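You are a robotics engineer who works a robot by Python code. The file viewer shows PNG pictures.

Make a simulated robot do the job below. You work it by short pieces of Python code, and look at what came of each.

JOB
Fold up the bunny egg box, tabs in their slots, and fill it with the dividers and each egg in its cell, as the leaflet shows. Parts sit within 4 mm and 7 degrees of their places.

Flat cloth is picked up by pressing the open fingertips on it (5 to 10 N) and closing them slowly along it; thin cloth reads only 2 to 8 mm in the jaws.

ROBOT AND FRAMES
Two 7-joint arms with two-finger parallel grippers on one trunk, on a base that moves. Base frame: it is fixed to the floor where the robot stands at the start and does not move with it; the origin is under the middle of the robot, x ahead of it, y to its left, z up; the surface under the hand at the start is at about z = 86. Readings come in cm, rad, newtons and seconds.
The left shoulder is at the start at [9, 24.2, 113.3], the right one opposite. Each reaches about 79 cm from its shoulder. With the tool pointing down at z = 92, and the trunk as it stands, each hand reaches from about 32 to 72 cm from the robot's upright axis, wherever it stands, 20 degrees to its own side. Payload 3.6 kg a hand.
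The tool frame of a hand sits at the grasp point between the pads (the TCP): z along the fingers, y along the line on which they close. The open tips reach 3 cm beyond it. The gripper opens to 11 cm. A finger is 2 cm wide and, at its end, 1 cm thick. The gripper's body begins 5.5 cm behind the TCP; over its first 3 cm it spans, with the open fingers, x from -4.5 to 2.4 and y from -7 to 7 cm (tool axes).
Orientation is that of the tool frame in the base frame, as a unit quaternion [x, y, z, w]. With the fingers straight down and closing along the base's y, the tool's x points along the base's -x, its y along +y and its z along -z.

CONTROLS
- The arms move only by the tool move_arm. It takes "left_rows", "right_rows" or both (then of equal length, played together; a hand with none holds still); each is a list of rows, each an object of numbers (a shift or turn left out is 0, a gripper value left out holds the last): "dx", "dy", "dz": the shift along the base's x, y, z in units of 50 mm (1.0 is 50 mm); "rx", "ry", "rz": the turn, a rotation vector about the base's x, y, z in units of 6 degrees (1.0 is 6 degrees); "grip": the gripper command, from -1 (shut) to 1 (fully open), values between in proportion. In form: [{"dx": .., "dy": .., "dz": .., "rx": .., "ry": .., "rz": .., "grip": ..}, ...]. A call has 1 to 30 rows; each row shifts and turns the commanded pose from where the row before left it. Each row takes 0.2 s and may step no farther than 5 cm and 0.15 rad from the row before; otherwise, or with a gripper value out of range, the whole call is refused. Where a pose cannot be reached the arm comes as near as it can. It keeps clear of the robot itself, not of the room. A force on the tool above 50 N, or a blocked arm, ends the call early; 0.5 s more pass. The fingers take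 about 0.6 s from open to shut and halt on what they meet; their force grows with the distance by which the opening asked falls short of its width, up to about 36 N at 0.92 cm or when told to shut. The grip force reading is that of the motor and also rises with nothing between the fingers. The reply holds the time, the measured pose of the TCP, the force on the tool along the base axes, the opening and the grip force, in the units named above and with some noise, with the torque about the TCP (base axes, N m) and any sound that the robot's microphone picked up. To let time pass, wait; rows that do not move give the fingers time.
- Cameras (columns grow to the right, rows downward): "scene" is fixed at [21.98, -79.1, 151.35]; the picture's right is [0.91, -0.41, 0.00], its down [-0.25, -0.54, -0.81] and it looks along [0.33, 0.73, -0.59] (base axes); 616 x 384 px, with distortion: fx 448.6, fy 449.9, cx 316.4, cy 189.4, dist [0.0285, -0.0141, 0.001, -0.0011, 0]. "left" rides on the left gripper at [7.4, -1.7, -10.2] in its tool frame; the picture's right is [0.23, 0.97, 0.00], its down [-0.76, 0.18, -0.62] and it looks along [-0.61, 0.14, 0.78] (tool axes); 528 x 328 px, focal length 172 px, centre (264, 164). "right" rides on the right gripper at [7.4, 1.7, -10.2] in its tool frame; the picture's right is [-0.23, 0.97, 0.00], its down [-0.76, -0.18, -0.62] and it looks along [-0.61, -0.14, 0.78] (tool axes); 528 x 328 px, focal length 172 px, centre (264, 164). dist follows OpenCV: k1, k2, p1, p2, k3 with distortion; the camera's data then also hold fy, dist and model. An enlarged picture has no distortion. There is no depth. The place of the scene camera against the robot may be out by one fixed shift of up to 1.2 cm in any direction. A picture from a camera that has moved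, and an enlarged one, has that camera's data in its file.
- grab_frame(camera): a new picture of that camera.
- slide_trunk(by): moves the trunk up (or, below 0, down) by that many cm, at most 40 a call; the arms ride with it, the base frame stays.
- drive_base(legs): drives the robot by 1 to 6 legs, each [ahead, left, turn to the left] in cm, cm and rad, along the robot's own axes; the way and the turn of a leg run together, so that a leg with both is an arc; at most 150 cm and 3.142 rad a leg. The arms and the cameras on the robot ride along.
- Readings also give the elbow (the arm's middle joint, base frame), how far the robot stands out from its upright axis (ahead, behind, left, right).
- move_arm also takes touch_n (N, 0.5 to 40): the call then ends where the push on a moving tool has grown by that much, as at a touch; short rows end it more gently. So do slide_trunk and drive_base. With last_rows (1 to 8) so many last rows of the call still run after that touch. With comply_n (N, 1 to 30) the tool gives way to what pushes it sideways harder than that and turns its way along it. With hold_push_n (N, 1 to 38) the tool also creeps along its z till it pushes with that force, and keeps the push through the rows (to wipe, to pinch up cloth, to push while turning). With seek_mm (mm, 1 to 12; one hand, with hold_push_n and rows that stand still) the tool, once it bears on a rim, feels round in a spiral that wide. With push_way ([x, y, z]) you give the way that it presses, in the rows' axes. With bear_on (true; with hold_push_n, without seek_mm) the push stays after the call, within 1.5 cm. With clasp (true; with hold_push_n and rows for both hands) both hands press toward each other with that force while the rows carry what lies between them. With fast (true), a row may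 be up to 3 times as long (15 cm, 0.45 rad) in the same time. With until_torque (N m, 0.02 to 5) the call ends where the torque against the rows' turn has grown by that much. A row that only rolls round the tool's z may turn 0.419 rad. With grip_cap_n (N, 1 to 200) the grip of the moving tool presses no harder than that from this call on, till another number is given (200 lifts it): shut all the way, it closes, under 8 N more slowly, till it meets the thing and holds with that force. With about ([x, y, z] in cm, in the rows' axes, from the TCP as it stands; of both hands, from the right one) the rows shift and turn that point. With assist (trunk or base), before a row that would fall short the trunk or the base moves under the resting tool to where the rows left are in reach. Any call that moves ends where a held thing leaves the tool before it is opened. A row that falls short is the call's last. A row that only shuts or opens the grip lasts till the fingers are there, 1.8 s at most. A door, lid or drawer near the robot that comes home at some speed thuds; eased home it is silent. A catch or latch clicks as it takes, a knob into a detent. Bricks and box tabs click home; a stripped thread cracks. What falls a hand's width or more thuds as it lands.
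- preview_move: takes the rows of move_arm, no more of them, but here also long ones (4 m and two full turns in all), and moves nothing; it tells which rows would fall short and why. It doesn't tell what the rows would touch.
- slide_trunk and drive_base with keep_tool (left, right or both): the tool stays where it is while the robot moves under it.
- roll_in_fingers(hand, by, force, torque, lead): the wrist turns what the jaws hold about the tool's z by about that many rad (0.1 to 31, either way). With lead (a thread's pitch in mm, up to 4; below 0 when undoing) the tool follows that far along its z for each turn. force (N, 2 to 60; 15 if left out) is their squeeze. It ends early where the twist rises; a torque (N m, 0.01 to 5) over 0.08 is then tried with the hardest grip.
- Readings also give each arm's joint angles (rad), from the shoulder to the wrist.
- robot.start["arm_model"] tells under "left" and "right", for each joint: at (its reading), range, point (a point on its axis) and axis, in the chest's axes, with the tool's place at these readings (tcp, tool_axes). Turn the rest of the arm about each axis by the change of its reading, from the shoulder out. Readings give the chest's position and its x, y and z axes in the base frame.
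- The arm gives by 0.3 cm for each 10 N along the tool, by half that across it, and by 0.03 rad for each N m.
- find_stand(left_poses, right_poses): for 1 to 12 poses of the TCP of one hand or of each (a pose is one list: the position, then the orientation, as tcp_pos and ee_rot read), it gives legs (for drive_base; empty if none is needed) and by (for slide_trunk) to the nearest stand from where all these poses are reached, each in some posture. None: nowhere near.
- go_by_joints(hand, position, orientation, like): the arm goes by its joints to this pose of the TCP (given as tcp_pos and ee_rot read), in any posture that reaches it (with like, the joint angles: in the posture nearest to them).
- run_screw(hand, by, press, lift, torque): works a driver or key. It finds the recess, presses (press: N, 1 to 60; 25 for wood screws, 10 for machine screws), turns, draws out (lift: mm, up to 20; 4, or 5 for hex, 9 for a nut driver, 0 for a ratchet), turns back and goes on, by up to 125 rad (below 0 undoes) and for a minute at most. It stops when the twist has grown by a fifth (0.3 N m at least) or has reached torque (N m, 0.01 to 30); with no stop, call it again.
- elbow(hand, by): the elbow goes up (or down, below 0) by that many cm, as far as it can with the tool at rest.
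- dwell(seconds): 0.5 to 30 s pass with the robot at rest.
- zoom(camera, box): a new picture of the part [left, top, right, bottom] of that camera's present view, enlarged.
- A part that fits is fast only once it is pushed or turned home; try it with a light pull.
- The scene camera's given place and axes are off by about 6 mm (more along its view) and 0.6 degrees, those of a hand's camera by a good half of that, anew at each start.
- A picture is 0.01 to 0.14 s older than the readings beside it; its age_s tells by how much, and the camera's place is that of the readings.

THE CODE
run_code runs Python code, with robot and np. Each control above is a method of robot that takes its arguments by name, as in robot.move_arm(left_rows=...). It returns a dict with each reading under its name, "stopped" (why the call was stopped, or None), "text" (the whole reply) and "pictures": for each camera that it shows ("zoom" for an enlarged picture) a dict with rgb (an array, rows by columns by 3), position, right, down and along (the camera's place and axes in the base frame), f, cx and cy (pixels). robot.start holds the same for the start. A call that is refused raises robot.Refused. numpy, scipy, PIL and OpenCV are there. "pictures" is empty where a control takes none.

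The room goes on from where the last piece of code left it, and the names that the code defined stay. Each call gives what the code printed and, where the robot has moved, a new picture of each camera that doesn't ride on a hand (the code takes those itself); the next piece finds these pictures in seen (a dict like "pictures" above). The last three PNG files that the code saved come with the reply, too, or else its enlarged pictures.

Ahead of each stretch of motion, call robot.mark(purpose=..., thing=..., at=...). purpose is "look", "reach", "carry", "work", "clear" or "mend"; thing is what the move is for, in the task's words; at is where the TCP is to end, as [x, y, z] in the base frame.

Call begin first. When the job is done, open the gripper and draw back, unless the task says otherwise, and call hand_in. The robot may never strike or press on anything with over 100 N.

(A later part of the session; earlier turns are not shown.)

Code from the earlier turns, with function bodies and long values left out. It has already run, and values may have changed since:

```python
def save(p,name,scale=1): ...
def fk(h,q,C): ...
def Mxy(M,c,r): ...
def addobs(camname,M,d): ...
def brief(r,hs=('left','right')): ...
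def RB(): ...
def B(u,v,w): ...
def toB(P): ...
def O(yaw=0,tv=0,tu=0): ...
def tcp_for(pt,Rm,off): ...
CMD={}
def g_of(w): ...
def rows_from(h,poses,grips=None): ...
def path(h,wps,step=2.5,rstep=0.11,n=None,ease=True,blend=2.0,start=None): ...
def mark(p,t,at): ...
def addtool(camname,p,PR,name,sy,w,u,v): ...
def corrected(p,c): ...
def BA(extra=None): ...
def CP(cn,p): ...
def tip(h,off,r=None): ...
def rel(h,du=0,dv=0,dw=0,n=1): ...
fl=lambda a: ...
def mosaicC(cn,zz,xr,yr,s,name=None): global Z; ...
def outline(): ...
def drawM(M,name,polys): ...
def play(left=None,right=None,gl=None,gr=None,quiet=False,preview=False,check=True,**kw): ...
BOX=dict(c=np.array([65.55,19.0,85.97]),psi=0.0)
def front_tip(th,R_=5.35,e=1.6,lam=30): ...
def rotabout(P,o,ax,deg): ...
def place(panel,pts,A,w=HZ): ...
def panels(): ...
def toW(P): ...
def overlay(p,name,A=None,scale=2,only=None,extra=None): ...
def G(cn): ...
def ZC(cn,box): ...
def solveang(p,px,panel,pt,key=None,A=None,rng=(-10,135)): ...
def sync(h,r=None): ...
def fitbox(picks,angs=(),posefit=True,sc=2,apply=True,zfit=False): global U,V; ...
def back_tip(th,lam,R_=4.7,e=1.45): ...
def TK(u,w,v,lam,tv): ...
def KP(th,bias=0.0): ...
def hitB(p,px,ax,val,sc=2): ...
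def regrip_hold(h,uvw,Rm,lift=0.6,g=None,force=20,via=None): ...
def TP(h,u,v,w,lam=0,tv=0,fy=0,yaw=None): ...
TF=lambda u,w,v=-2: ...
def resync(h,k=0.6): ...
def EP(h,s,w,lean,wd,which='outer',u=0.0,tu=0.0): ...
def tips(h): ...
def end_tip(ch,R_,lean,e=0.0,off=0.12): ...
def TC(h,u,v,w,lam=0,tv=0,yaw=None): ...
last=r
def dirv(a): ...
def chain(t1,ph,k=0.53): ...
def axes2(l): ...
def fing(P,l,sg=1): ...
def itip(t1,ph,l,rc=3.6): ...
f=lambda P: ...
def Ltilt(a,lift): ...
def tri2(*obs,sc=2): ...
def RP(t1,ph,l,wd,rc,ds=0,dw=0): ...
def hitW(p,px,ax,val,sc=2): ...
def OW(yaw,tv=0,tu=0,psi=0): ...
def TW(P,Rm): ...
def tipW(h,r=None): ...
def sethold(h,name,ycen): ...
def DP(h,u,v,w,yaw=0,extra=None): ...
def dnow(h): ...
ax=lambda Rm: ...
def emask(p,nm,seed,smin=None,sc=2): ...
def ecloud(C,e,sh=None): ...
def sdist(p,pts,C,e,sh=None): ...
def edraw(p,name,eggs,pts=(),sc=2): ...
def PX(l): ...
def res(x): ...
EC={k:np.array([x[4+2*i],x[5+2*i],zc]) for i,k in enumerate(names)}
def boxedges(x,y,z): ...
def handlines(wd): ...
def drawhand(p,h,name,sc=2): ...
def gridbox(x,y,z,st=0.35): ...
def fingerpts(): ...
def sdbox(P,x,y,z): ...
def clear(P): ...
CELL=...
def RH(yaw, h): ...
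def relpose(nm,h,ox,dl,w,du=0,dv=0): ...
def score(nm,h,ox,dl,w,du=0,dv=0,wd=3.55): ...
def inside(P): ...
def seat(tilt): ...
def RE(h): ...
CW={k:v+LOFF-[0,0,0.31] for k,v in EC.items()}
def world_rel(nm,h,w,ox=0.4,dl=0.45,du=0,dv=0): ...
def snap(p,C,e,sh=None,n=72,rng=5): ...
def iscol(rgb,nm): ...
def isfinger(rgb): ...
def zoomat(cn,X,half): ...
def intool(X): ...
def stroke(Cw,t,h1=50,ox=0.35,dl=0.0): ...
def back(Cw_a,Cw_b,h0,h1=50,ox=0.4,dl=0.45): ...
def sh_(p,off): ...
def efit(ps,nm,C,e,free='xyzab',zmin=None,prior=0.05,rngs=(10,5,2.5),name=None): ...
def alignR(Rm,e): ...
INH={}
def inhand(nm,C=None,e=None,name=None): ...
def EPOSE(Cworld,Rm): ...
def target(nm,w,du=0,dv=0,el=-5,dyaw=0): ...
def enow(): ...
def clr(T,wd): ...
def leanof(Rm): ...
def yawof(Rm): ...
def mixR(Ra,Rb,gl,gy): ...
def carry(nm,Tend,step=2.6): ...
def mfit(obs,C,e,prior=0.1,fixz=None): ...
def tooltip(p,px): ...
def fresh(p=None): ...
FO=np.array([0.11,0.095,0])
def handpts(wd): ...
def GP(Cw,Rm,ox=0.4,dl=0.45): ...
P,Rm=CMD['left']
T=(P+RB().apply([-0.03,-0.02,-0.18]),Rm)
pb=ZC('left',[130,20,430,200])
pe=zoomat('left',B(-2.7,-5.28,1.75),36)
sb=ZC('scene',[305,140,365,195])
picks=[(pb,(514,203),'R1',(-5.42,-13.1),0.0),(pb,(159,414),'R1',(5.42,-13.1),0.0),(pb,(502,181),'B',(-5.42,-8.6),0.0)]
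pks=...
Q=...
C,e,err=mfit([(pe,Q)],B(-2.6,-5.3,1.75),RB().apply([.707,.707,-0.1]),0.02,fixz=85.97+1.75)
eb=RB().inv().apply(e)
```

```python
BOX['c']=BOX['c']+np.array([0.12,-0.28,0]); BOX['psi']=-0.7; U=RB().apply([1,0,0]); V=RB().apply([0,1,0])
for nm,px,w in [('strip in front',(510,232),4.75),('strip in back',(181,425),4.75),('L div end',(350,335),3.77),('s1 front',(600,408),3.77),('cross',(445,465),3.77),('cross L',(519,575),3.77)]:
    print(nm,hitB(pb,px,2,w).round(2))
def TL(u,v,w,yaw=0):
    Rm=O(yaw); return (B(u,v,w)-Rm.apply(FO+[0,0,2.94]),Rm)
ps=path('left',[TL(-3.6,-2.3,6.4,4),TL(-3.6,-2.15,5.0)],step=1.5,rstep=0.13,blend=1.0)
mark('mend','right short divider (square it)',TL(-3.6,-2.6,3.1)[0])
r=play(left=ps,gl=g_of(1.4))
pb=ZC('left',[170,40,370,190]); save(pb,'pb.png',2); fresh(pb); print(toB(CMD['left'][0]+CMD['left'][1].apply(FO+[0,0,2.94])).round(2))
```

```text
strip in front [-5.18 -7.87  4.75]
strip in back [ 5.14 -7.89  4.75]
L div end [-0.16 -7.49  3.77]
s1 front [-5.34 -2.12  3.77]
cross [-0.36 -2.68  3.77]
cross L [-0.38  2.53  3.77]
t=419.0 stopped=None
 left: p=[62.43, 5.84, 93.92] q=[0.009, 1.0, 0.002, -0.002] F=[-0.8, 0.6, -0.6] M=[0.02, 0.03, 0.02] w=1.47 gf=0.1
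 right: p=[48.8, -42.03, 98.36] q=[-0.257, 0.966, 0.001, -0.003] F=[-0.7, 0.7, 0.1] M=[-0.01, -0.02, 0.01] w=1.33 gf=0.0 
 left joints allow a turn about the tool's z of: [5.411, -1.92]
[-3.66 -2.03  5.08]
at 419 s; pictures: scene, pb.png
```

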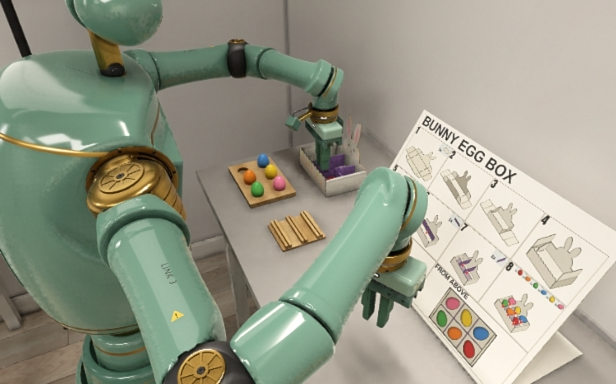

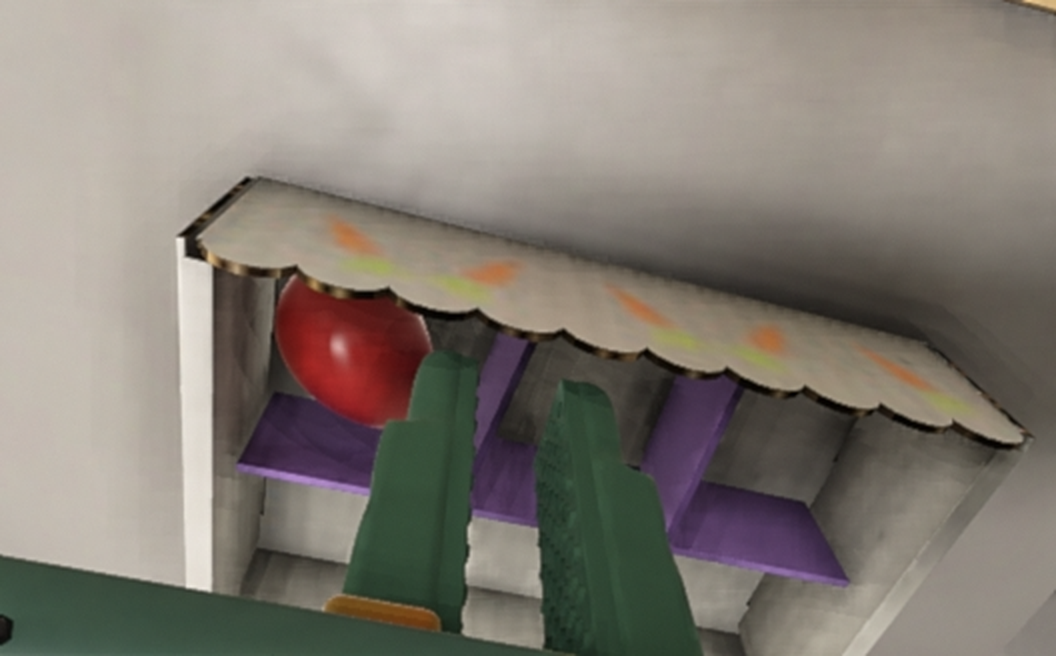

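```python
for nm,px,w in [('R front out',(178,238),4.7),('L front out',(1033,438),4.7),('strip in',(213,400),4.75),('L div right end',(238,468),3.77),('L div left end',(848,583),3.77),('s1 front',(531,341),3.77),('s1 mid',(480,455),3.77),('s2 front',(738,392),3.77),('cross L',(668,550),3.77)]:
    print(nm,hitB(pb,px,2,w).round(2))
```

```text
R front out [-5.42 -8.39  4.7 ]
L front out [-5.42  8.69  4.7 ]
strip in [-2.39 -7.77  4.75]
L div right end [-0.17 -7.5   3.77]
L div left end [-0.25  7.76  3.77]
s1 front [-4.65 -1.82  3.77]
s1 mid [-1.79 -2.24  3.77]
s2 front [-4.58  2.74  3.77]
cross L [-0.19  2.88  3.77]
at 419 s; pictures: none, as the robot has not moved
```

```python
ps=[TL(-3.7,-2.03,w) for w in (4.6,3.9,3.35,3.15)]
r=play(left=ps,touch_n=2.5,quiet=True); print(r['stopped'])
ps=[TL(-3.7,v,3.15) for v in (-2.15,-2.3,-2.42,-2.47,-2.47)]
r=play(left=ps,gl=[g_of(1.1),g_of(0.75),g_of(0.4),-1,-1],grip_cap_n=6)
pb=ZC('left',[170,40,370,190]); save(pb,'pb.png',2); fresh(pb); print(toB(CMD['left'][0]+CMD['left'][1].apply(FO+[0,0,2.94])).round(2))
sb=ZC('scene',[305,140,365,195]); save(sb,'sb.png',2)
```

```text
None
t=421.5 stopped=None
 left: p=[62.41, 5.34, 91.9] q=[0.003, 1.0, 0.002, -0.001] F=[-0.3, 0.2, -0.7] M=[0.0, 0.03, -0.02] w=0.12 gf=23.7
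 right: p=[48.81, -42.03, 98.36] q=[-0.257, 0.966, 0.001, -0.003] F=[-0.6, -0.2, 0.4] M=[0.01, -0.01, 0.01] w=1.33 gf=0.0 
 left joints allow a turn about the tool's z of: [5.236, -1.745]
[-3.61 -2.49  3.13]
at 422 s; pictures: scene, pb.png, sb.png
```

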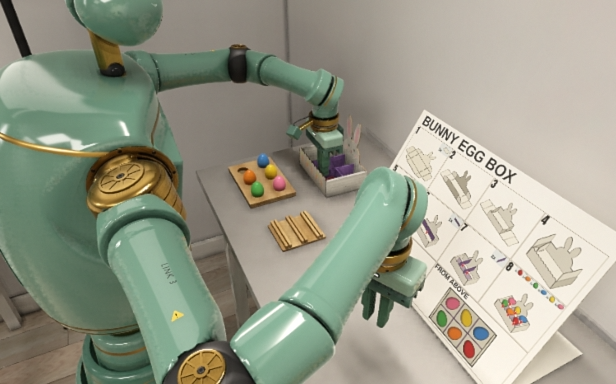

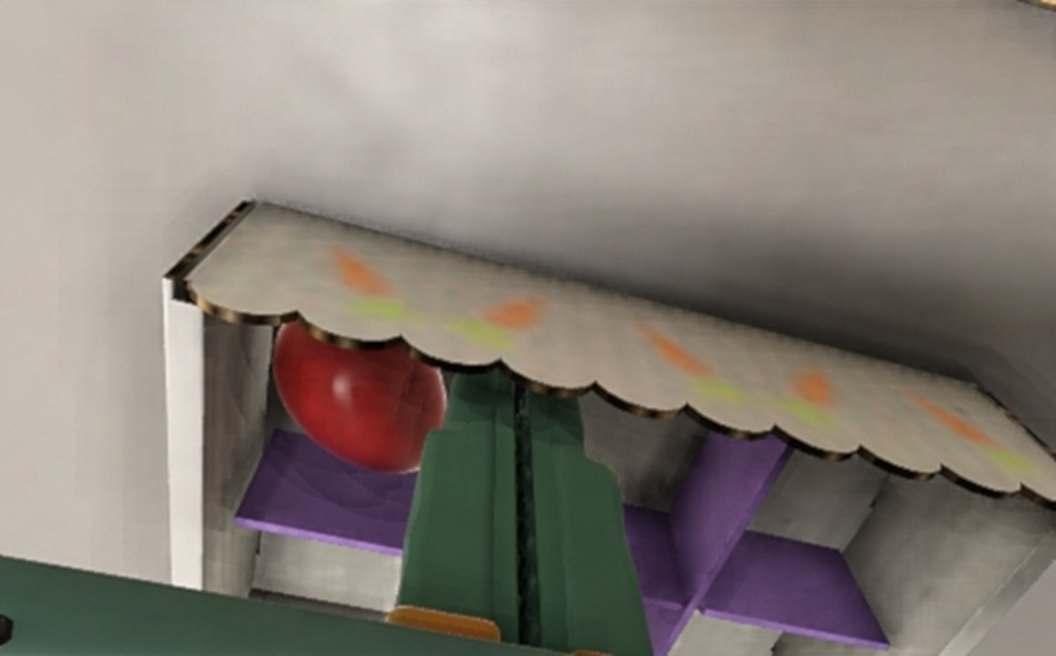

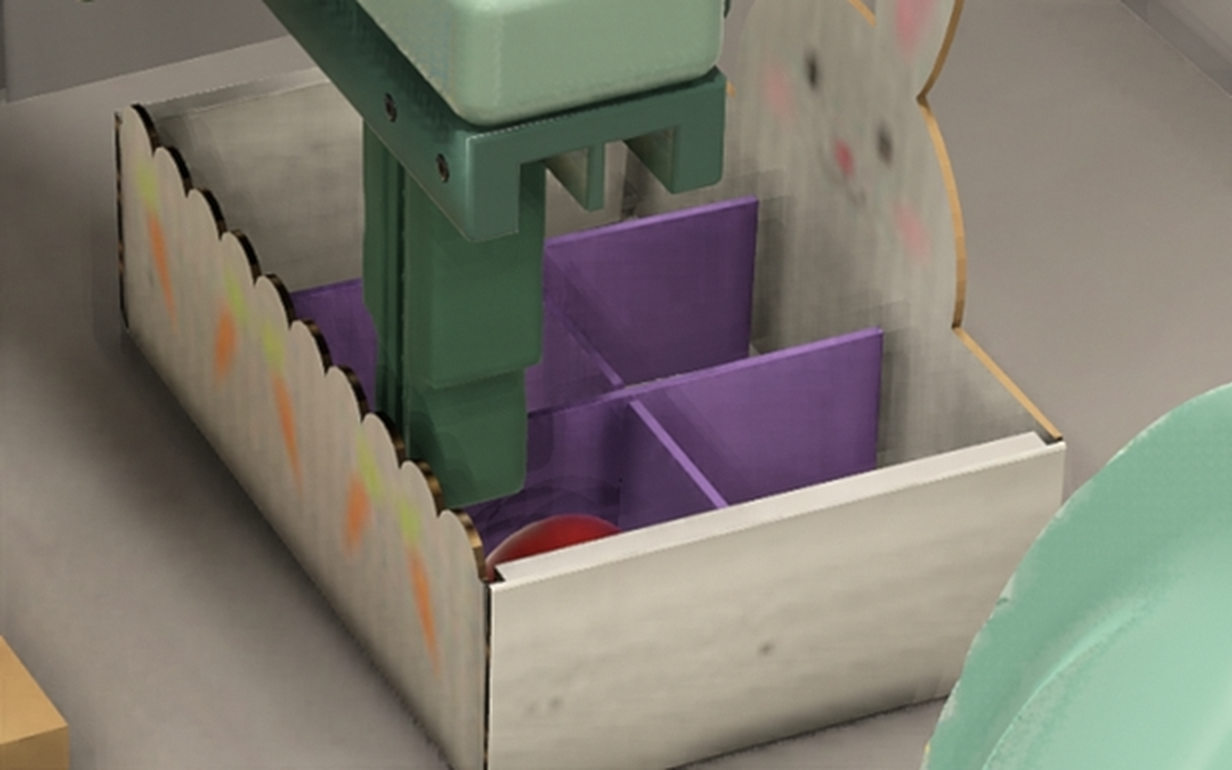

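```python
BOX['c']=BOX['c']+np.array([0.02,0.03,0])
P,Rm=CMD['left']
ps=[(P,Rm),(P+[0,0,0.05],Rm),(P+[0,0,0.6],Rm),(P+[0,0,1.7],Rm),(P+[0,0,3.0],Rm)]
mark('clear','right short divider (let go)',ps[-1][0])
play(left=ps,gl=g_of(1.0),quiet=True)
pb=ZC('left',[130,30,430,200]); save(pb,'pb.png',2); fresh(pb)
def tipL(T): return T[0]+T[1].apply(FO+[0,0,2.94])
def fetch(nm,h1=50):
    P,Rm=CMD['left']; X0=tipL(CMD['left']); Cw=CW[nm]; Rg=RE(h1); X1=tipL(GP(Cw,Rg,0.35,6.5)); wp=[]
    for f,z,gl,gy in ((0.08,max(X0[2]+0.8,94.0),0.06,0.05),(0.45,95.0,0.5,0.5),(0.85,93.8,0.9,0.92)):
        X=X0+(X1-X0)*f; X[2]=z; Rq=mixR(Rm,Rg,gl,gy); wp.append((X-Rq.apply(FO+[0,0,2.94]),Rq))
    ps=path('left',wp+[GP(Cw,Rg,0.35,6.0),GP(Cw,Rg,0.35,2.2)],step=2.8,rstep=0.13,blend=2.0,ease=False)
    return ps+[GP(Cw,Rg,0.35,d) for d in (1.2,0.5,0.1,0.0)]
def eggclear(ps,wd,skip):
    F,Bd=handpts(wd); X=np.vstack([F[::3],Bd[::3]]); m=9
    for T in ps:
        Wp=T[0]+T[1].apply(X)
        for k in LEFT:
            if k!=skip: m=min(m,(np.linalg.norm((Wp-CW[k]-[0,0,0.31])*[1,1,0.755],axis=1)-1.62).min())
        m=min(m,sdbox(Wp,(42.3,54),(3,21),(85,87.16)).min(),sdbox(Wp,(34,84),(-60,25.5),(80,85.97)).min())
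    return round(m,2)
LEFT=['orange','green','blue','yellow','pink']
ps=fetch('orange'); print(len(ps),eggclear(ps,3.9,'orange'),min(min(min(clr(p,3.9)[0].values()),clr(p,3.9)[1]) for p in ps))
mark('reach','orange egg',ps[-1][0])
r=play(left=ps,gl=[None]*3+[g_of(3.9)])
def seeup(nm):
    Cw=CW[nm]; pe=zoomat('left',Cw,36); fresh(pe)
    C,e,n=efit([pe],nm,Cw+[0,0,0.31],[0,0,1],'xz',zmin=87.6,name='e'); CW[nm]=C-[0,0,0.31]; print(nm,Cw.round(2),CW[nm].round(2),n,'rel',(intool(CW[nm])-FO-[0,0,2.94]).round(2))
seeup('orange')
```

```text
20 0.61 2.36
t=427.4 stopped=None
 left: p=[45.14, 13.81, 90.37] q=[0.641, 0.64, -0.296, 0.303] F=[-0.9, 0.3, 0.7] M=[-0.03, 0.0, -0.01] w=3.93 gf=0.0
 right: p=[48.79, -42.02, 98.37] q=[-0.257, 0.966, 0.001, -0.003] F=[-0.2, -0.4, -1.3] M=[-0.01, -0.01, 0.03] w=1.33 gf=0.1 
 left joints allow a turn about the tool's z of: [3.316, -3.316]
orange [45.36 11.82 88.2 ] [45.33 11.82 88.19] [59] rel [0.2  0.21 0.18]
at 427 s; pictures: scene, pb.png, e0.png
```

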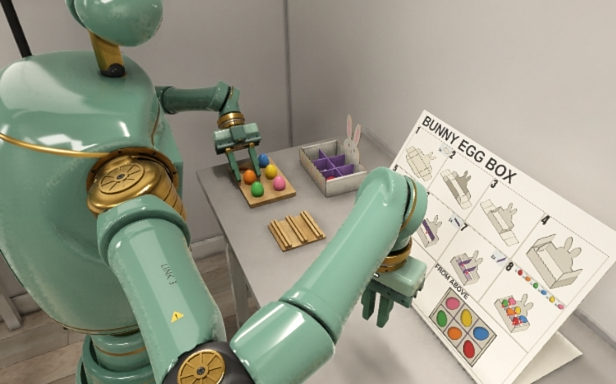

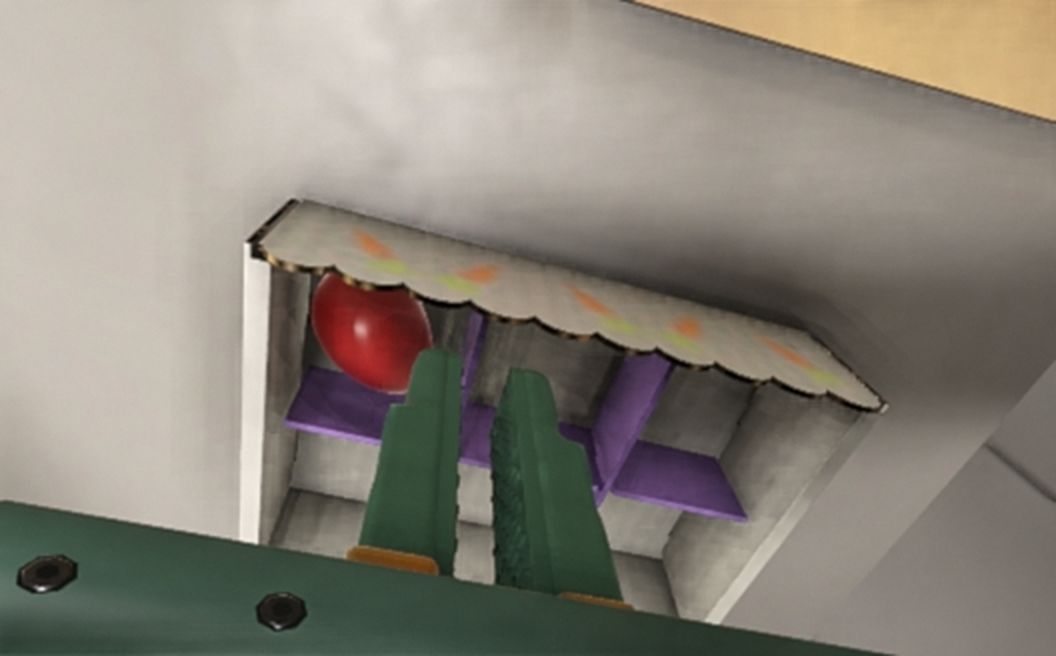

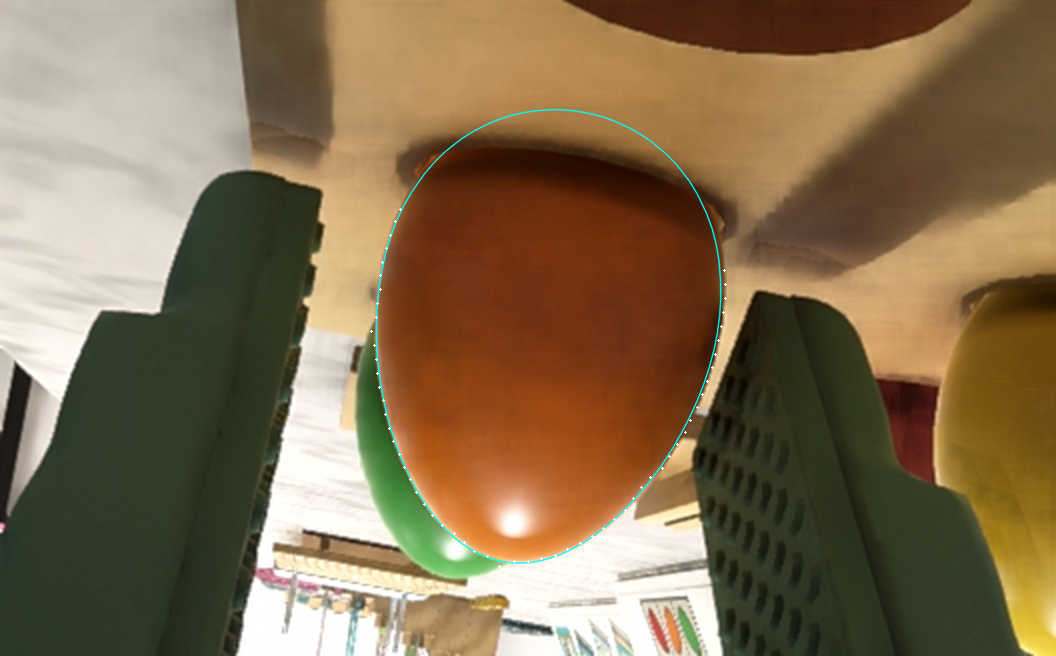

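```python
def ease(n): s=np.linspace(0,1,n+1)[1:]; return 0.6*s+0.4*(3*s**2-2*s**3)
def tipegg(nm,t,h2=50):
    Cw=CW[nm]; T=GP(Cw,RE(50),0.3,0.0)
    mark('reach',nm+' egg',T[0])
    r=play(left=[T]*4,gl=[None,-1],grip_cap_n=8,quiet=True); print('grip',r['left_width'],r['left_finger_force'],r['left_contact_force'])
    if not 2.7<r['left_width']<3.2: raise RuntimeError('grip')
    d=np.array([0,-0.16,-0.02]); n=int(np.ceil(t/7.0))+1
    st=[GP(Cw+d*x+[0,0,0.42*np.sin(np.pi*x)**0.6],RE(50-t*x),0.3,0.0) for x in np.clip(ease(n),0,0.99999)]
    mark('work',nm+' egg (tip it in its socket)',st[-1][0])
    r=play(left=st,quiet=True); print('tipped',r['stopped'],r['left_width'],r['left_contact_force'])
    n=int(np.ceil((t+h2-50)/7.0))+1; C2=Cw+d+[0,0,-0.08]
    ps=[st[-1]]*2+[GP(Cw+d+(C2-Cw-d)*x,RE(50-t+(t+h2-50)*x),0.3+0.1*x,0.45*x) for x in ease(n)]
    mark('reach',nm+' egg (grip it crosswise)',ps[-1][0])
    r=play(left=ps,gl=g_of(3.9),quiet=True)
    pe=zoomat('left',Cw,36); fresh(pe); ps_=zoomat('scene',Cw,22)
    e0=np.array([0,-np.sin(np.radians(t)),np.cos(np.radians(t))])
    C,e,n=efit([pe,sh_(ps_,CW[nm]+[0,0,0.31]-EC[nm])],nm,C2+0.31*e0,e0,'xyzab',zmin=87.55,name='e')
    print(C.round(2),e.round(3),'tilt',np.degrees(np.arccos(e[2])).round(1),n,'rel',(intool(C-0.31*e)-FO-[0,0,2.94]).round(2))
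    return C,e
pe=zoomat('left',[45.36,11.82,88.2],36); print(tooltip(pe,(321,190)),tooltip(pe,(757,292)))
C,e=tipegg('orange',45)
```

```text
[ 0.97 -1.95  2.94] [0.93 2.15 2.94]
grip 2.94 7.4 [-0.5, 1.3, -0.5]
tipped None 2.94 [0.1, -1.1, 0.0]
[45.26 11.69 88.22] [-0.041 -0.573  0.818] tilt 35.1 [52, 58] rel [ 0.69 -0.09  0.24]
at 435 s; pictures: scene, e0.png, e1.png
```

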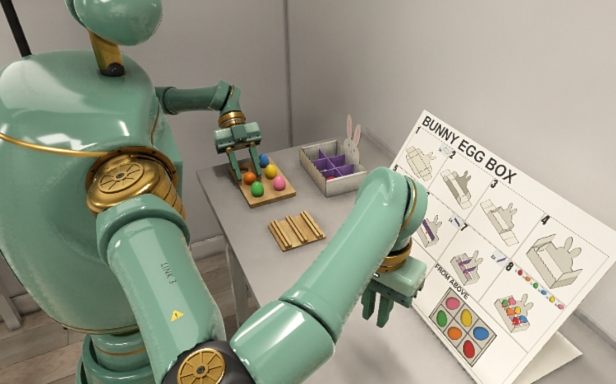

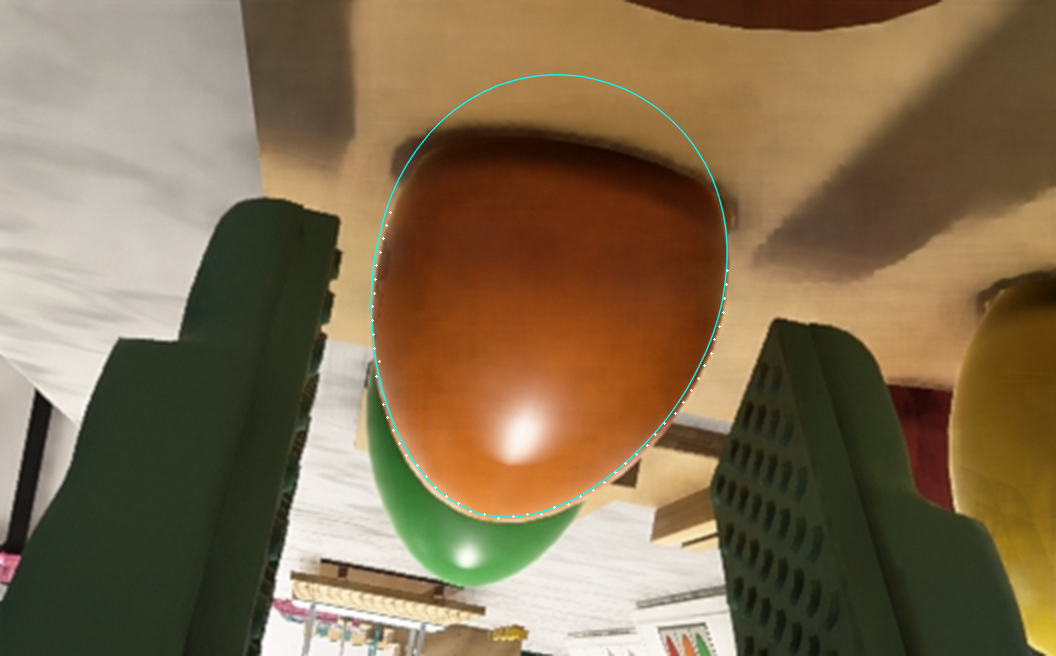

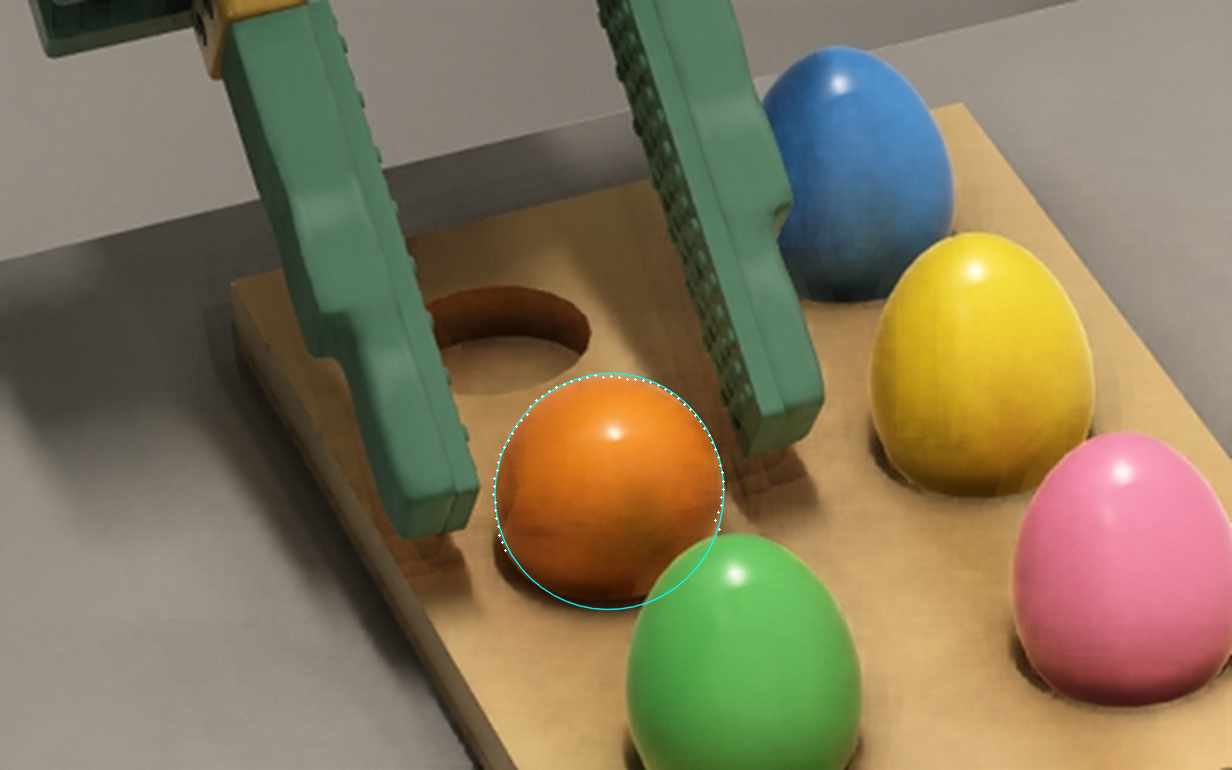

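```python
def seetilt(nm,t):
    Cw=CW[nm]+[0,-0.14,-0.11]; pe=zoomat('left',Cw,36); fresh(pe)
    e0=np.array([0,-np.sin(np.radians(t)),np.cos(np.radians(t))])
    C,e,n=efit([pe],nm,Cw+0.31*e0,e0,'xzab',zmin=87.55,prior=0.1,name='e')
    print(C.round(2),e.round(3),'tilt',np.degrees(np.arccos(e[2])).round(1),n,'widest',(C-0.31*e).round(2),'rel',(intool(C-0.31*e)-FO-[0,0,2.94]).round(2)); return C,e
def grip2(nm,C,e,h2):
    R2=alignR(RE(h2),e); Cw=C-0.31*e; T=GP(Cw,R2,0.35,0.42)
    n=max(2,int(np.ceil((R2*CMD['left'][1].inv()).magnitude()/0.11)))
    ps=path('left',[T],step=1,n=n)+[T]*3
    mark('reach',nm+' egg (grip it crosswise)',T[0])
    r=play(left=ps,gl=[None]*n+[-1],grip_cap_n=8,quiet=True); print('grip',r['left_width'],r['left_finger_force'],r['left_contact_force'])
    if not 2.75<r['left_width']<3.2: raise RuntimeError('grip')
    INH['c']=R2.inv().apply(C-T[0]); INH['e']=R2.inv().apply(e)
    mark('carry',nm+' egg',T[0]+[0,0,1.5])
    r=play(left=[(T[0]+[0,0,z],R2) for z in (0.25,0.8,1.6)],quiet=True)
    inhand2(nm)
def inhand2(nm,name='e'):
    pe=zoomat('left',CMD['left'][0]+CMD['left'][1].apply(INH['c']),36); fresh(pe); P,Rm=CMD['left']
    C,e,n=efit([pe],nm,P+Rm.apply(INH['c']),Rm.apply(INH['e']),'xyzab',prior=0.1,rngs=(8,4,2),name=name)
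    INH['c']=intool(C); INH['e']=Rm.inv().apply(e); print('in hand',INH['c'].round(2),INH['e'].round(3),n,'width',last['left_width'])
C,e=seetilt('orange',36)
grip2('orange',C,e,57)
```

```text
[45.3  11.5  88.31] [-0.072 -0.626  0.776] tilt 39.1 [53] widest [45.33 11.69 88.07] rel [ 0.5  -0.04  0.31]
grip 2.95 7.0 [0.4, -1.0, 0.4]
in hand [0.15 0.1  3.33] [-0.998 -0.018  0.057] [88] width 2.95
at 438 s; pictures: scene, e0.png
```

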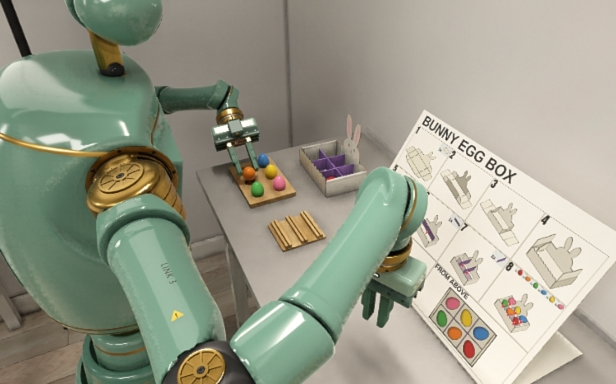

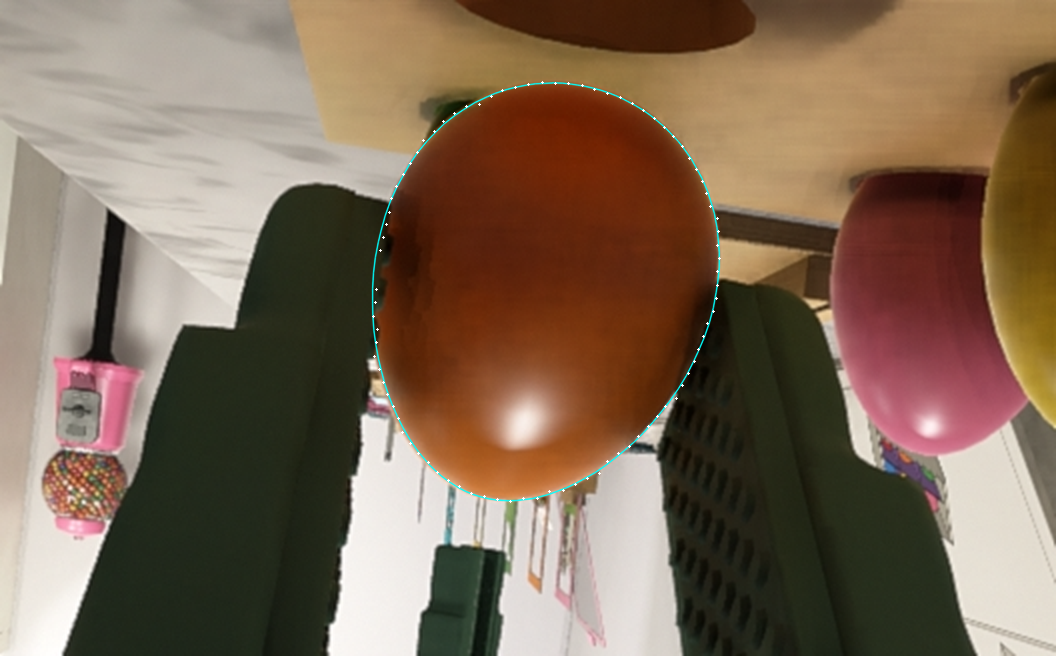

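```python
def fingerpts():
    out=[]
    for d in np.r_[-0.14,0.1,0.35,0.6,np.arange(0.9,2.4,0.3),2.4,np.arange(2.7,8.5,0.4)]:
        T=1.07 if d<2.39 else (1.5 if d<4.2 else 1.3); hw=1.0
        ring=[(x,y) for x in (-hw,hw) for y in np.linspace(0,T,5)]+[(x,y) for x in np.linspace(-hw,hw,8) for y in ((0,T) if d>0 else np.linspace(0,T,5))]
        out+=[(x-0.03,y,2.94-d) for x,y in ring]
    return np.array(out)
FP=fingerpts()
def best(nm,el=-3,wd=3.3):
    u,v,_=CELL[nm]
    for o in (0.1,0.15,0.2):
        du,dv=-np.sign(u)*o,-np.sign(v)*o
        for w in np.arange(3.3,5.5,0.05):
            T,h=target(nm,w,du,dv,el); c,b=clr(T,wd); c0=clr(T,2.95)[0]
            if c['div']>=0.18 and min(c.values())>=-0.02 and min(c0.values())>0.08: print(nm,'offset',o,'w',round(w,2),'lean',round(h,1),c0,c,b); break
best('orange')
```

```text
orange offset 0.1 w 3.75 lean -0.3 {'div': 0.22, 'front': 0.23, 'end': 5.31, 'bunny': 5.1} {'div': 0.22, 'front': 0.11, 'end': 5.18, 'bunny': 4.98} 2.22
orange offset 0.15 w 3.75 lean -0.3 {'div': 0.22, 'front': 0.28, 'end': 5.31, 'bunny': 5.05} {'div': 0.22, 'front': 0.16, 'end': 5.18, 'bunny': 4.93} 2.17
orange offset 0.2 w 3.75 lean -0.3 {'div': 0.22, 'front': 0.33, 'end': 5.31, 'bunny': 5.0} {'div': 0.22, 'front': 0.21, 'end': 5.18, 'bunny': 4.88} 2.12
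at 438 s; pictures: none, as the robot has not moved
```

```python
def bring(nm,w,du,dv,el=-3):
    T,h=target(nm,w+2.2,du,dv,el); ps=carry(nm,T)
    print('rows',len(ps),'clear',min(min(min(clr(p,3.0)[0].values()),clr(p,3.0)[1]) for p in ps),eggclear(ps,3.0,nm))
    mark('carry',nm+' egg',target(nm,w,du,dv,el)[0][0])
    r=play(left=ps,quiet=True)
    pb=ZC('left',[130,20,430,200]); save(pb,'pb.png',2); fresh(pb); print(r['stopped'],r['left_width'],enow()); return pb
pb=bring('orange',3.8,0.07,0)
sb=ZC('scene',[305,135,365,195]); save(sb,'sb.png',2)
```

```text
rows 16 clear 0.91 1.4
None 2.95 (array([-2.55, -0.17,  6.15]), np.float64(-45.0), np.float64(-2.8))
at 442 s; pictures: scene, pb.png, sb.png
```

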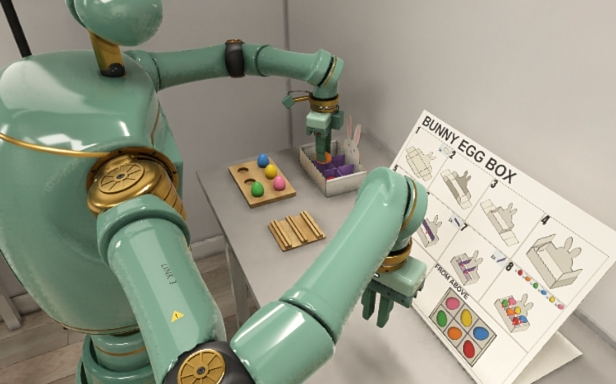

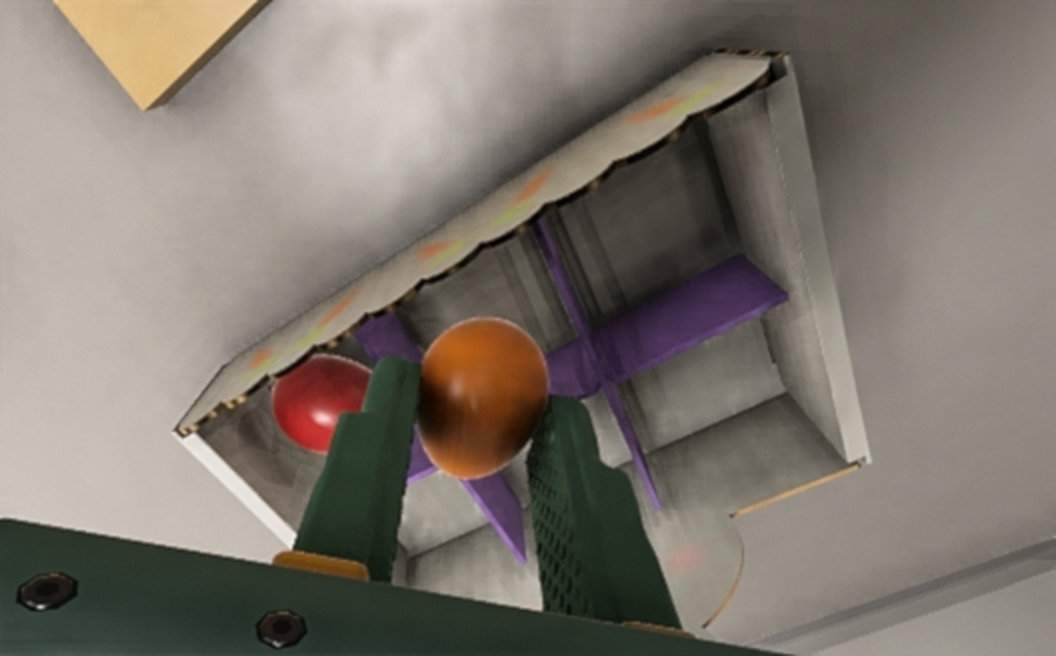

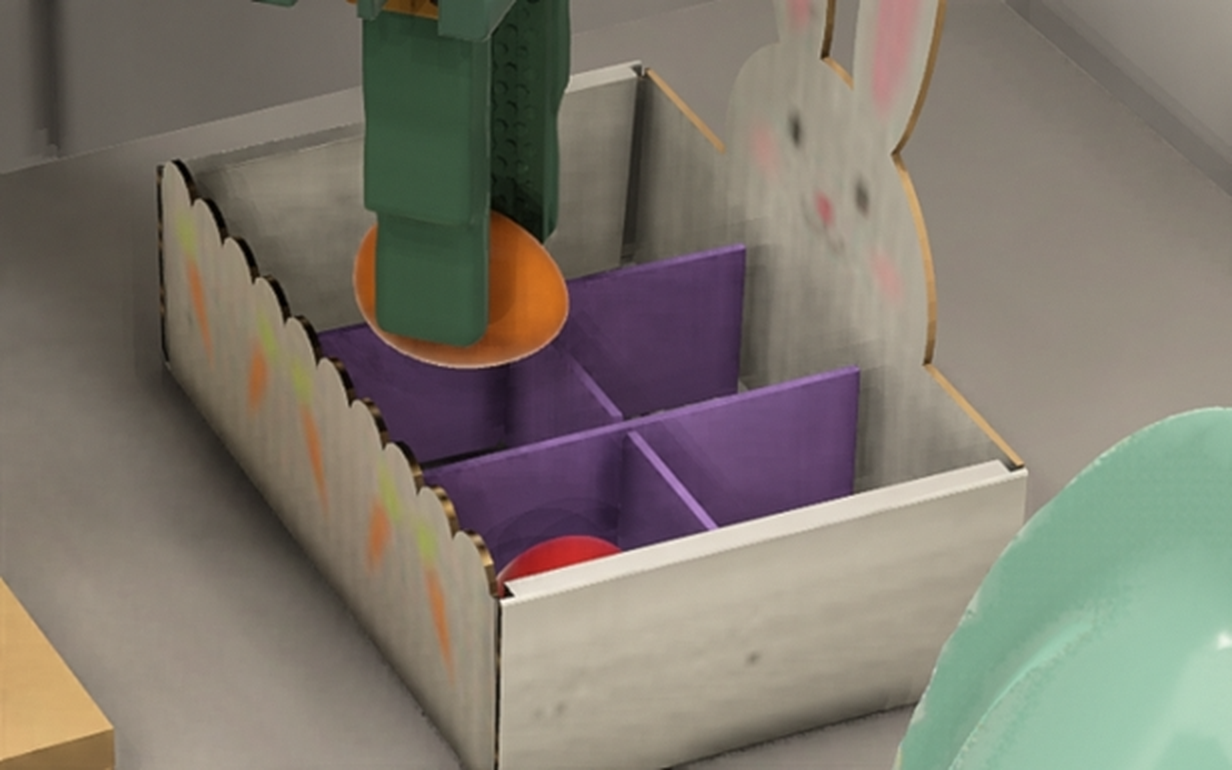

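```python
P,Rm=CMD['left']; C0=P+Rm.apply(INH['c']); e0=Rm.apply(INH['e'])
Qs=[(353,283),(568,305),(475,367),(400,352),(365,320),(540,345),(548,252),(500,213),(362,245),(376,226)]
C2,e2,err=mfit([(sb,Qs)],C0,e0,0.02); eb=RB().inv().apply(e2); print('scene egg',toB(C2).round(2),np.degrees(np.arctan2(eb[1],eb[0])).round(1),np.degrees(np.arcsin(eb[2])).round(1),err)
fitbox([(pb,(174,431),'R1',(-5.42,-13.1),0.0),(pb,(788,55),'L1',(-5.42,13.1),0.0),(pb,(870,461),'L1',(5.42,13.1),0.0),(pb,(222,366),'B',(-5.42,-8.6),0.0),(pb,(712,50),'B',(-5.42,8.6),0.0),(pb,(786,392),'B',(5.3,7.86),0.17)],apply=True)
for nm,px in [('L left end',(788,296)),('cross L',(605,385)),('s2 front',(535,226)),('s2 back',(658,510)),('s1 back',(523,562)),('s1 front',(355,335))]: print(nm,hitB(pb,px,2,3.77).round(2))
print(enow())
```

```text
scene egg [-2.71 -0.72  6.5 ] -44.2 -1.4 0.025
box [65.88  7.82] -0.74 {} err [0.17 0.03 0.1  0.05 0.09 0.1 ]
L left end [-0.13  7.78  3.77]
cross L [-0.15  2.73  3.77]
s2 front [-4.91  2.88  3.77]
s2 back [4.95 2.51 3.77]
s1 back [ 4.82 -2.45  3.77]
s1 front [-4.92 -2.55  3.77]
(array([-2.53, -0.08,  6.15]), np.float64(-45.0), np.float64(-2.8))
at 442 s; pictures: none, as the robot has not moved
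```

```python
def lower(nm,w,du,dv,el=-3):
    T=target(nm,w,du,dv,el)[0]; w0=enow()[0][2]
    ps=path('left',[target(nm,w0-0.5,du,dv,el)[0],T],step=0.55,blend=0.4)+[T]*2
    r=play(left=ps,touch_n=2.5,quiet=True)
    pb=ZC('left',[130,20,430,200]); fresh(pb); print(r['stopped'],r.get('left_mean force'),enow(),clr(CMD['left'],2.95)[0],clr(CMD['left'],3.3)); return r,pb
def letgo(nm,back=(0,0,0)):
    P,Rm=CMD['left']; b=RB().apply(back)
    ps=[(P,Rm)]*3+[(P+[0,0,z]+b*z,Rm) for z in (0.4,1.3,2.4,3.1)]
    mark('clear',nm+' egg (let go)',ps[-1][0])
    r=play(left=ps,gl=g_of(last['left_width']+0.37),quiet=True); print(r['left_width'],[l for l in r['text'].split('\n') if 'heard' in l])
    pb=ZC('left',[130,20,430,200]); save(pb,'pb.png',2); fresh(pb)
    u,v,_=CELL[nm]; pe=zoomat('left',B(u,v,1.75),36)
    C,e,n=efit([pe],nm,B(u,v,1.75),RB().apply(np.r_[dirv(CELL[nm][2]),-0.03]),'xyab',prior=0.03,rngs=(16,8,3),name='e'); eb=RB().inv().apply(e)
    print('egg',toB(C).round(2),np.degrees(np.arctan2(eb[1],eb[0])).round(1),np.degrees(np.arcsin(eb[2])).round(1),n)
    sb=ZC('scene',[305,135,365,195]); save(sb,'sb.png',2); return pb,pe,sb
r,pb=lower('orange',3.8,0.05,0.0)
c,b=clr(CMD['left'],3.3)
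if r['stopped'] is None and c['div']>0.12 and c['front']>-0.05 and abs(r['left_mean force'][2])<1.2: pb,pe,sb=letgo('orange')
```

```text
None [-0.33, 0.01, -0.39] (array([-2.47, -0.07,  3.88]), np.float64(-44.9), np.float64(-3.1)) {'div': 0.35, 'front': 0.36, 'end': 5.23, 'bunny': 4.97} ({'div': 0.35, 'front': 0.24, 'end': 5.11, 'bunny': 4.85}, 2.1)
3.35 []
egg [-2.98 -0.21  1.75] -46.2 3.6 [88]
at 445 s; pictures: scene, pb.png, e0.png, sb.png
```

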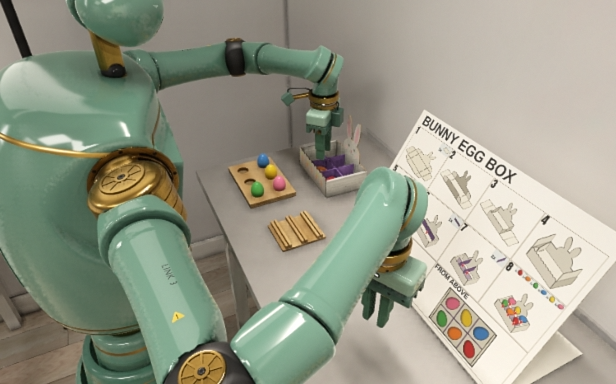

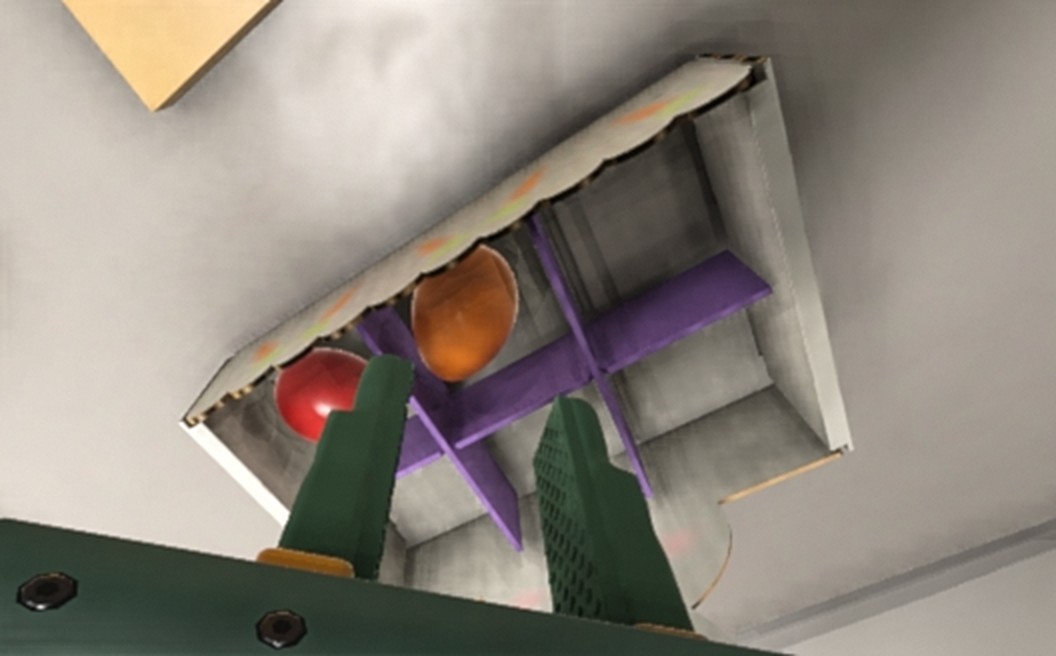

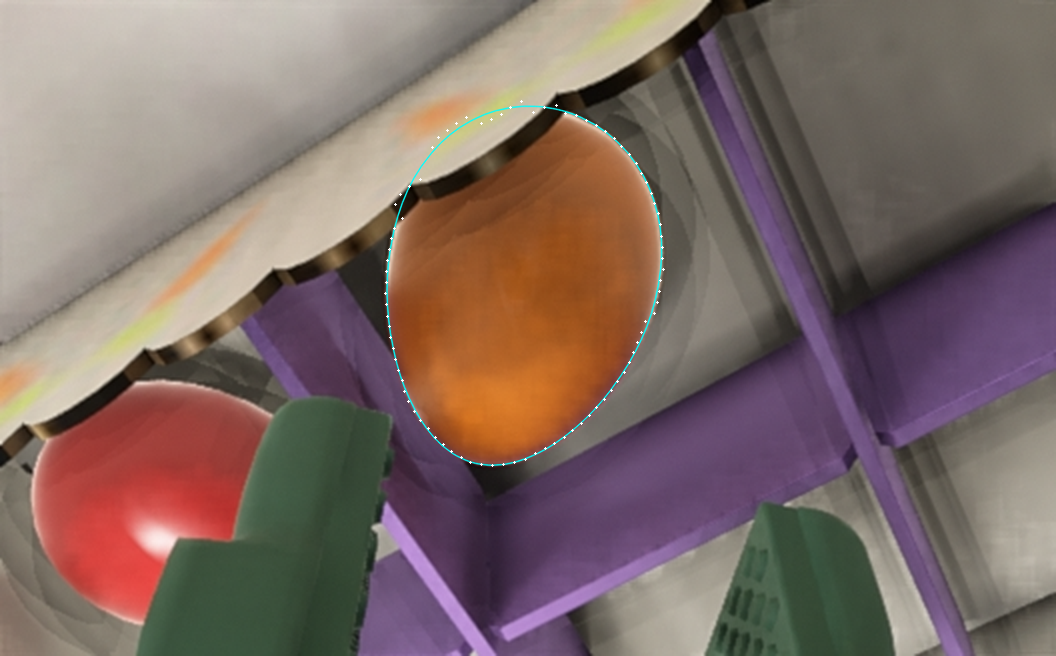

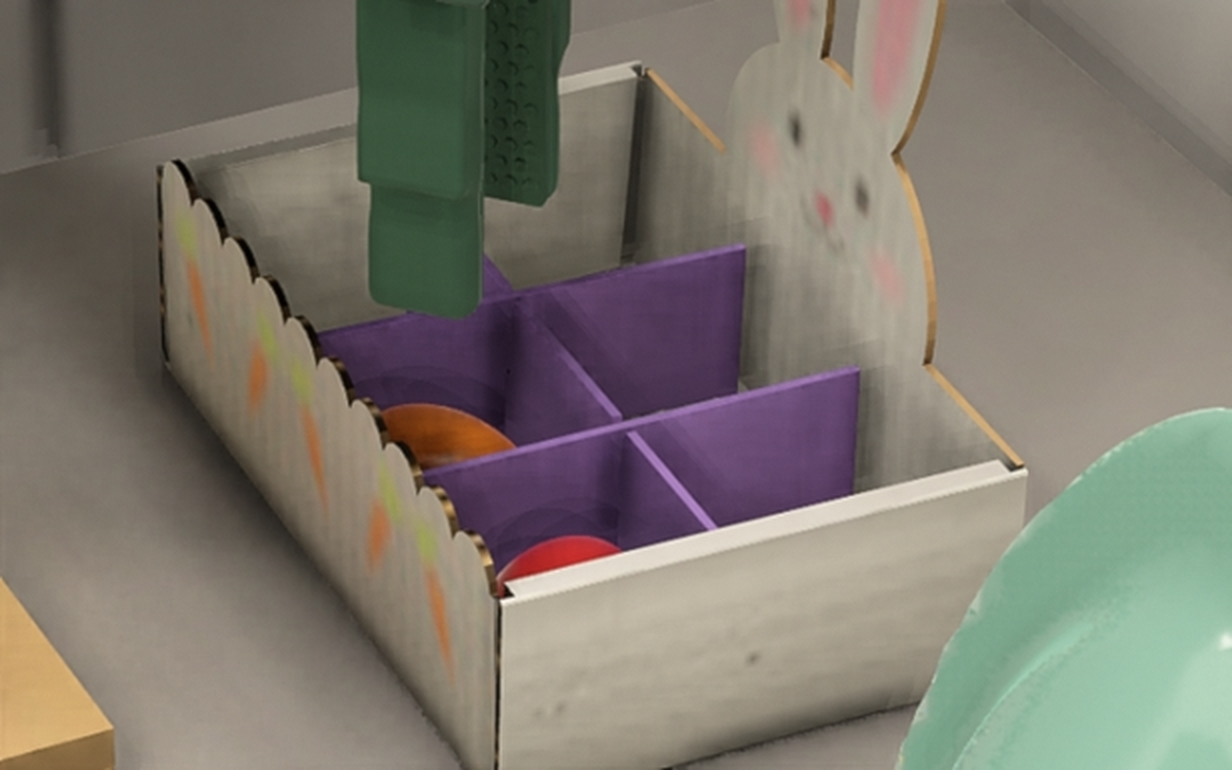

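```python
c_old=(BOX['c'].copy(),BOX['psi'])
fitbox([(pb,(180,423),'R1',(-5.42,-13.1),0.0),(pb,(770,58),'L1',(-5.42,13.1),0.0),(pb,(852,448),'L1',(5.42,13.1),0.0),(pb,(227,357),'B',(-5.42,-8.6),0.0),(pb,(697,56),'B',(-5.42,8.6),0.0),(pb,(772,385),'B',(5.3,7.86),0.17)],apply=True)
for nm,px in [('L left end',(772,291)),('cross L',(597,372)),('cross R',(450,448)),('s2 front',(533,220)),('s2 back',(650,497)),('s1 back',(521,549)),('s1 front',(359,328))]: print(nm,hitB(pb,px,2,3.77).round(2))
def cellfit(pe,nm,Q,free_z=False):
    u,v,yaw=CELL[nm]; C,e,err=mfit([(pe,Q)],B(u,v,1.76),RB().apply(np.r_[dirv(yaw),-0.03]),0.02,fixz=None if free_z else 85.97+1.76); eb=RB().inv().apply(e)
    print(nm,toB(C).round(2),'yaw',np.degrees(np.arctan2(eb[1],eb[0])).round(1),'el',np.degrees(np.arcsin(eb[2])).round(1),err); return C,e
Q=[(570,114),(625,155),(655,205),(662,265),(645,330),(600,400),(545,450),(495,465),(440,443),(403,385),(388,310),(390,240)]
cellfit(pe,'orange',Q); cellfit(pe,'orange',Q,True)
Q=[(60,428),(36,470),(33,505),(50,560),(95,602),(135,622),(150,381),(200,385),(245,400),(268,413)]
cellfit(pe,'red',Q)
```

```text
box [65.98  7.84] -0.8 {} err [0.06 0.03 0.09 0.04 0.13 0.09]
L left end [-0.07  7.79  3.77]
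cross L [-0.26  2.75  3.77]
cross R [-0.19 -2.39  3.77]
s2 front [-4.92  2.96  3.77]
s2 back [4.96 2.54 3.77]
s1 back [ 4.86 -2.4   3.77]
s1 front [-4.87 -2.54  3.77]
orange [-3.07 -0.25  1.76] yaw -46.1 el 1.7 0.026
orange [-3.07 -0.25  1.77] yaw -46.1 el 1.5 0.026
red [-2.73 -5.34  1.76] yaw 57.6 el 12.9 0.036
at 445 s; pictures: none, as the robot has not moved
```

```python
BOX['c']=(BOX['c']+c_old[0])/2
LEFT=['green','blue','yellow','pink']
ps=fetch('green'); print(len(ps),eggclear(ps,3.9,'green'),min(min(min(clr(p,3.9)[0].values()),clr(p,3.9)[1]) for p in ps))
mark('reach','green egg',ps[-1][0])
r=play(left=ps,gl=[None]*3+[g_of(3.9)],quiet=True)
seeup('green')
```

```text
15 0.45 2.52
green [45.49  6.24 88.2 ] [45.63  6.24 88.15] [58] rel [ 0.23  0.18 -0.01]
at 449 s; pictures: scene, e0.png
```

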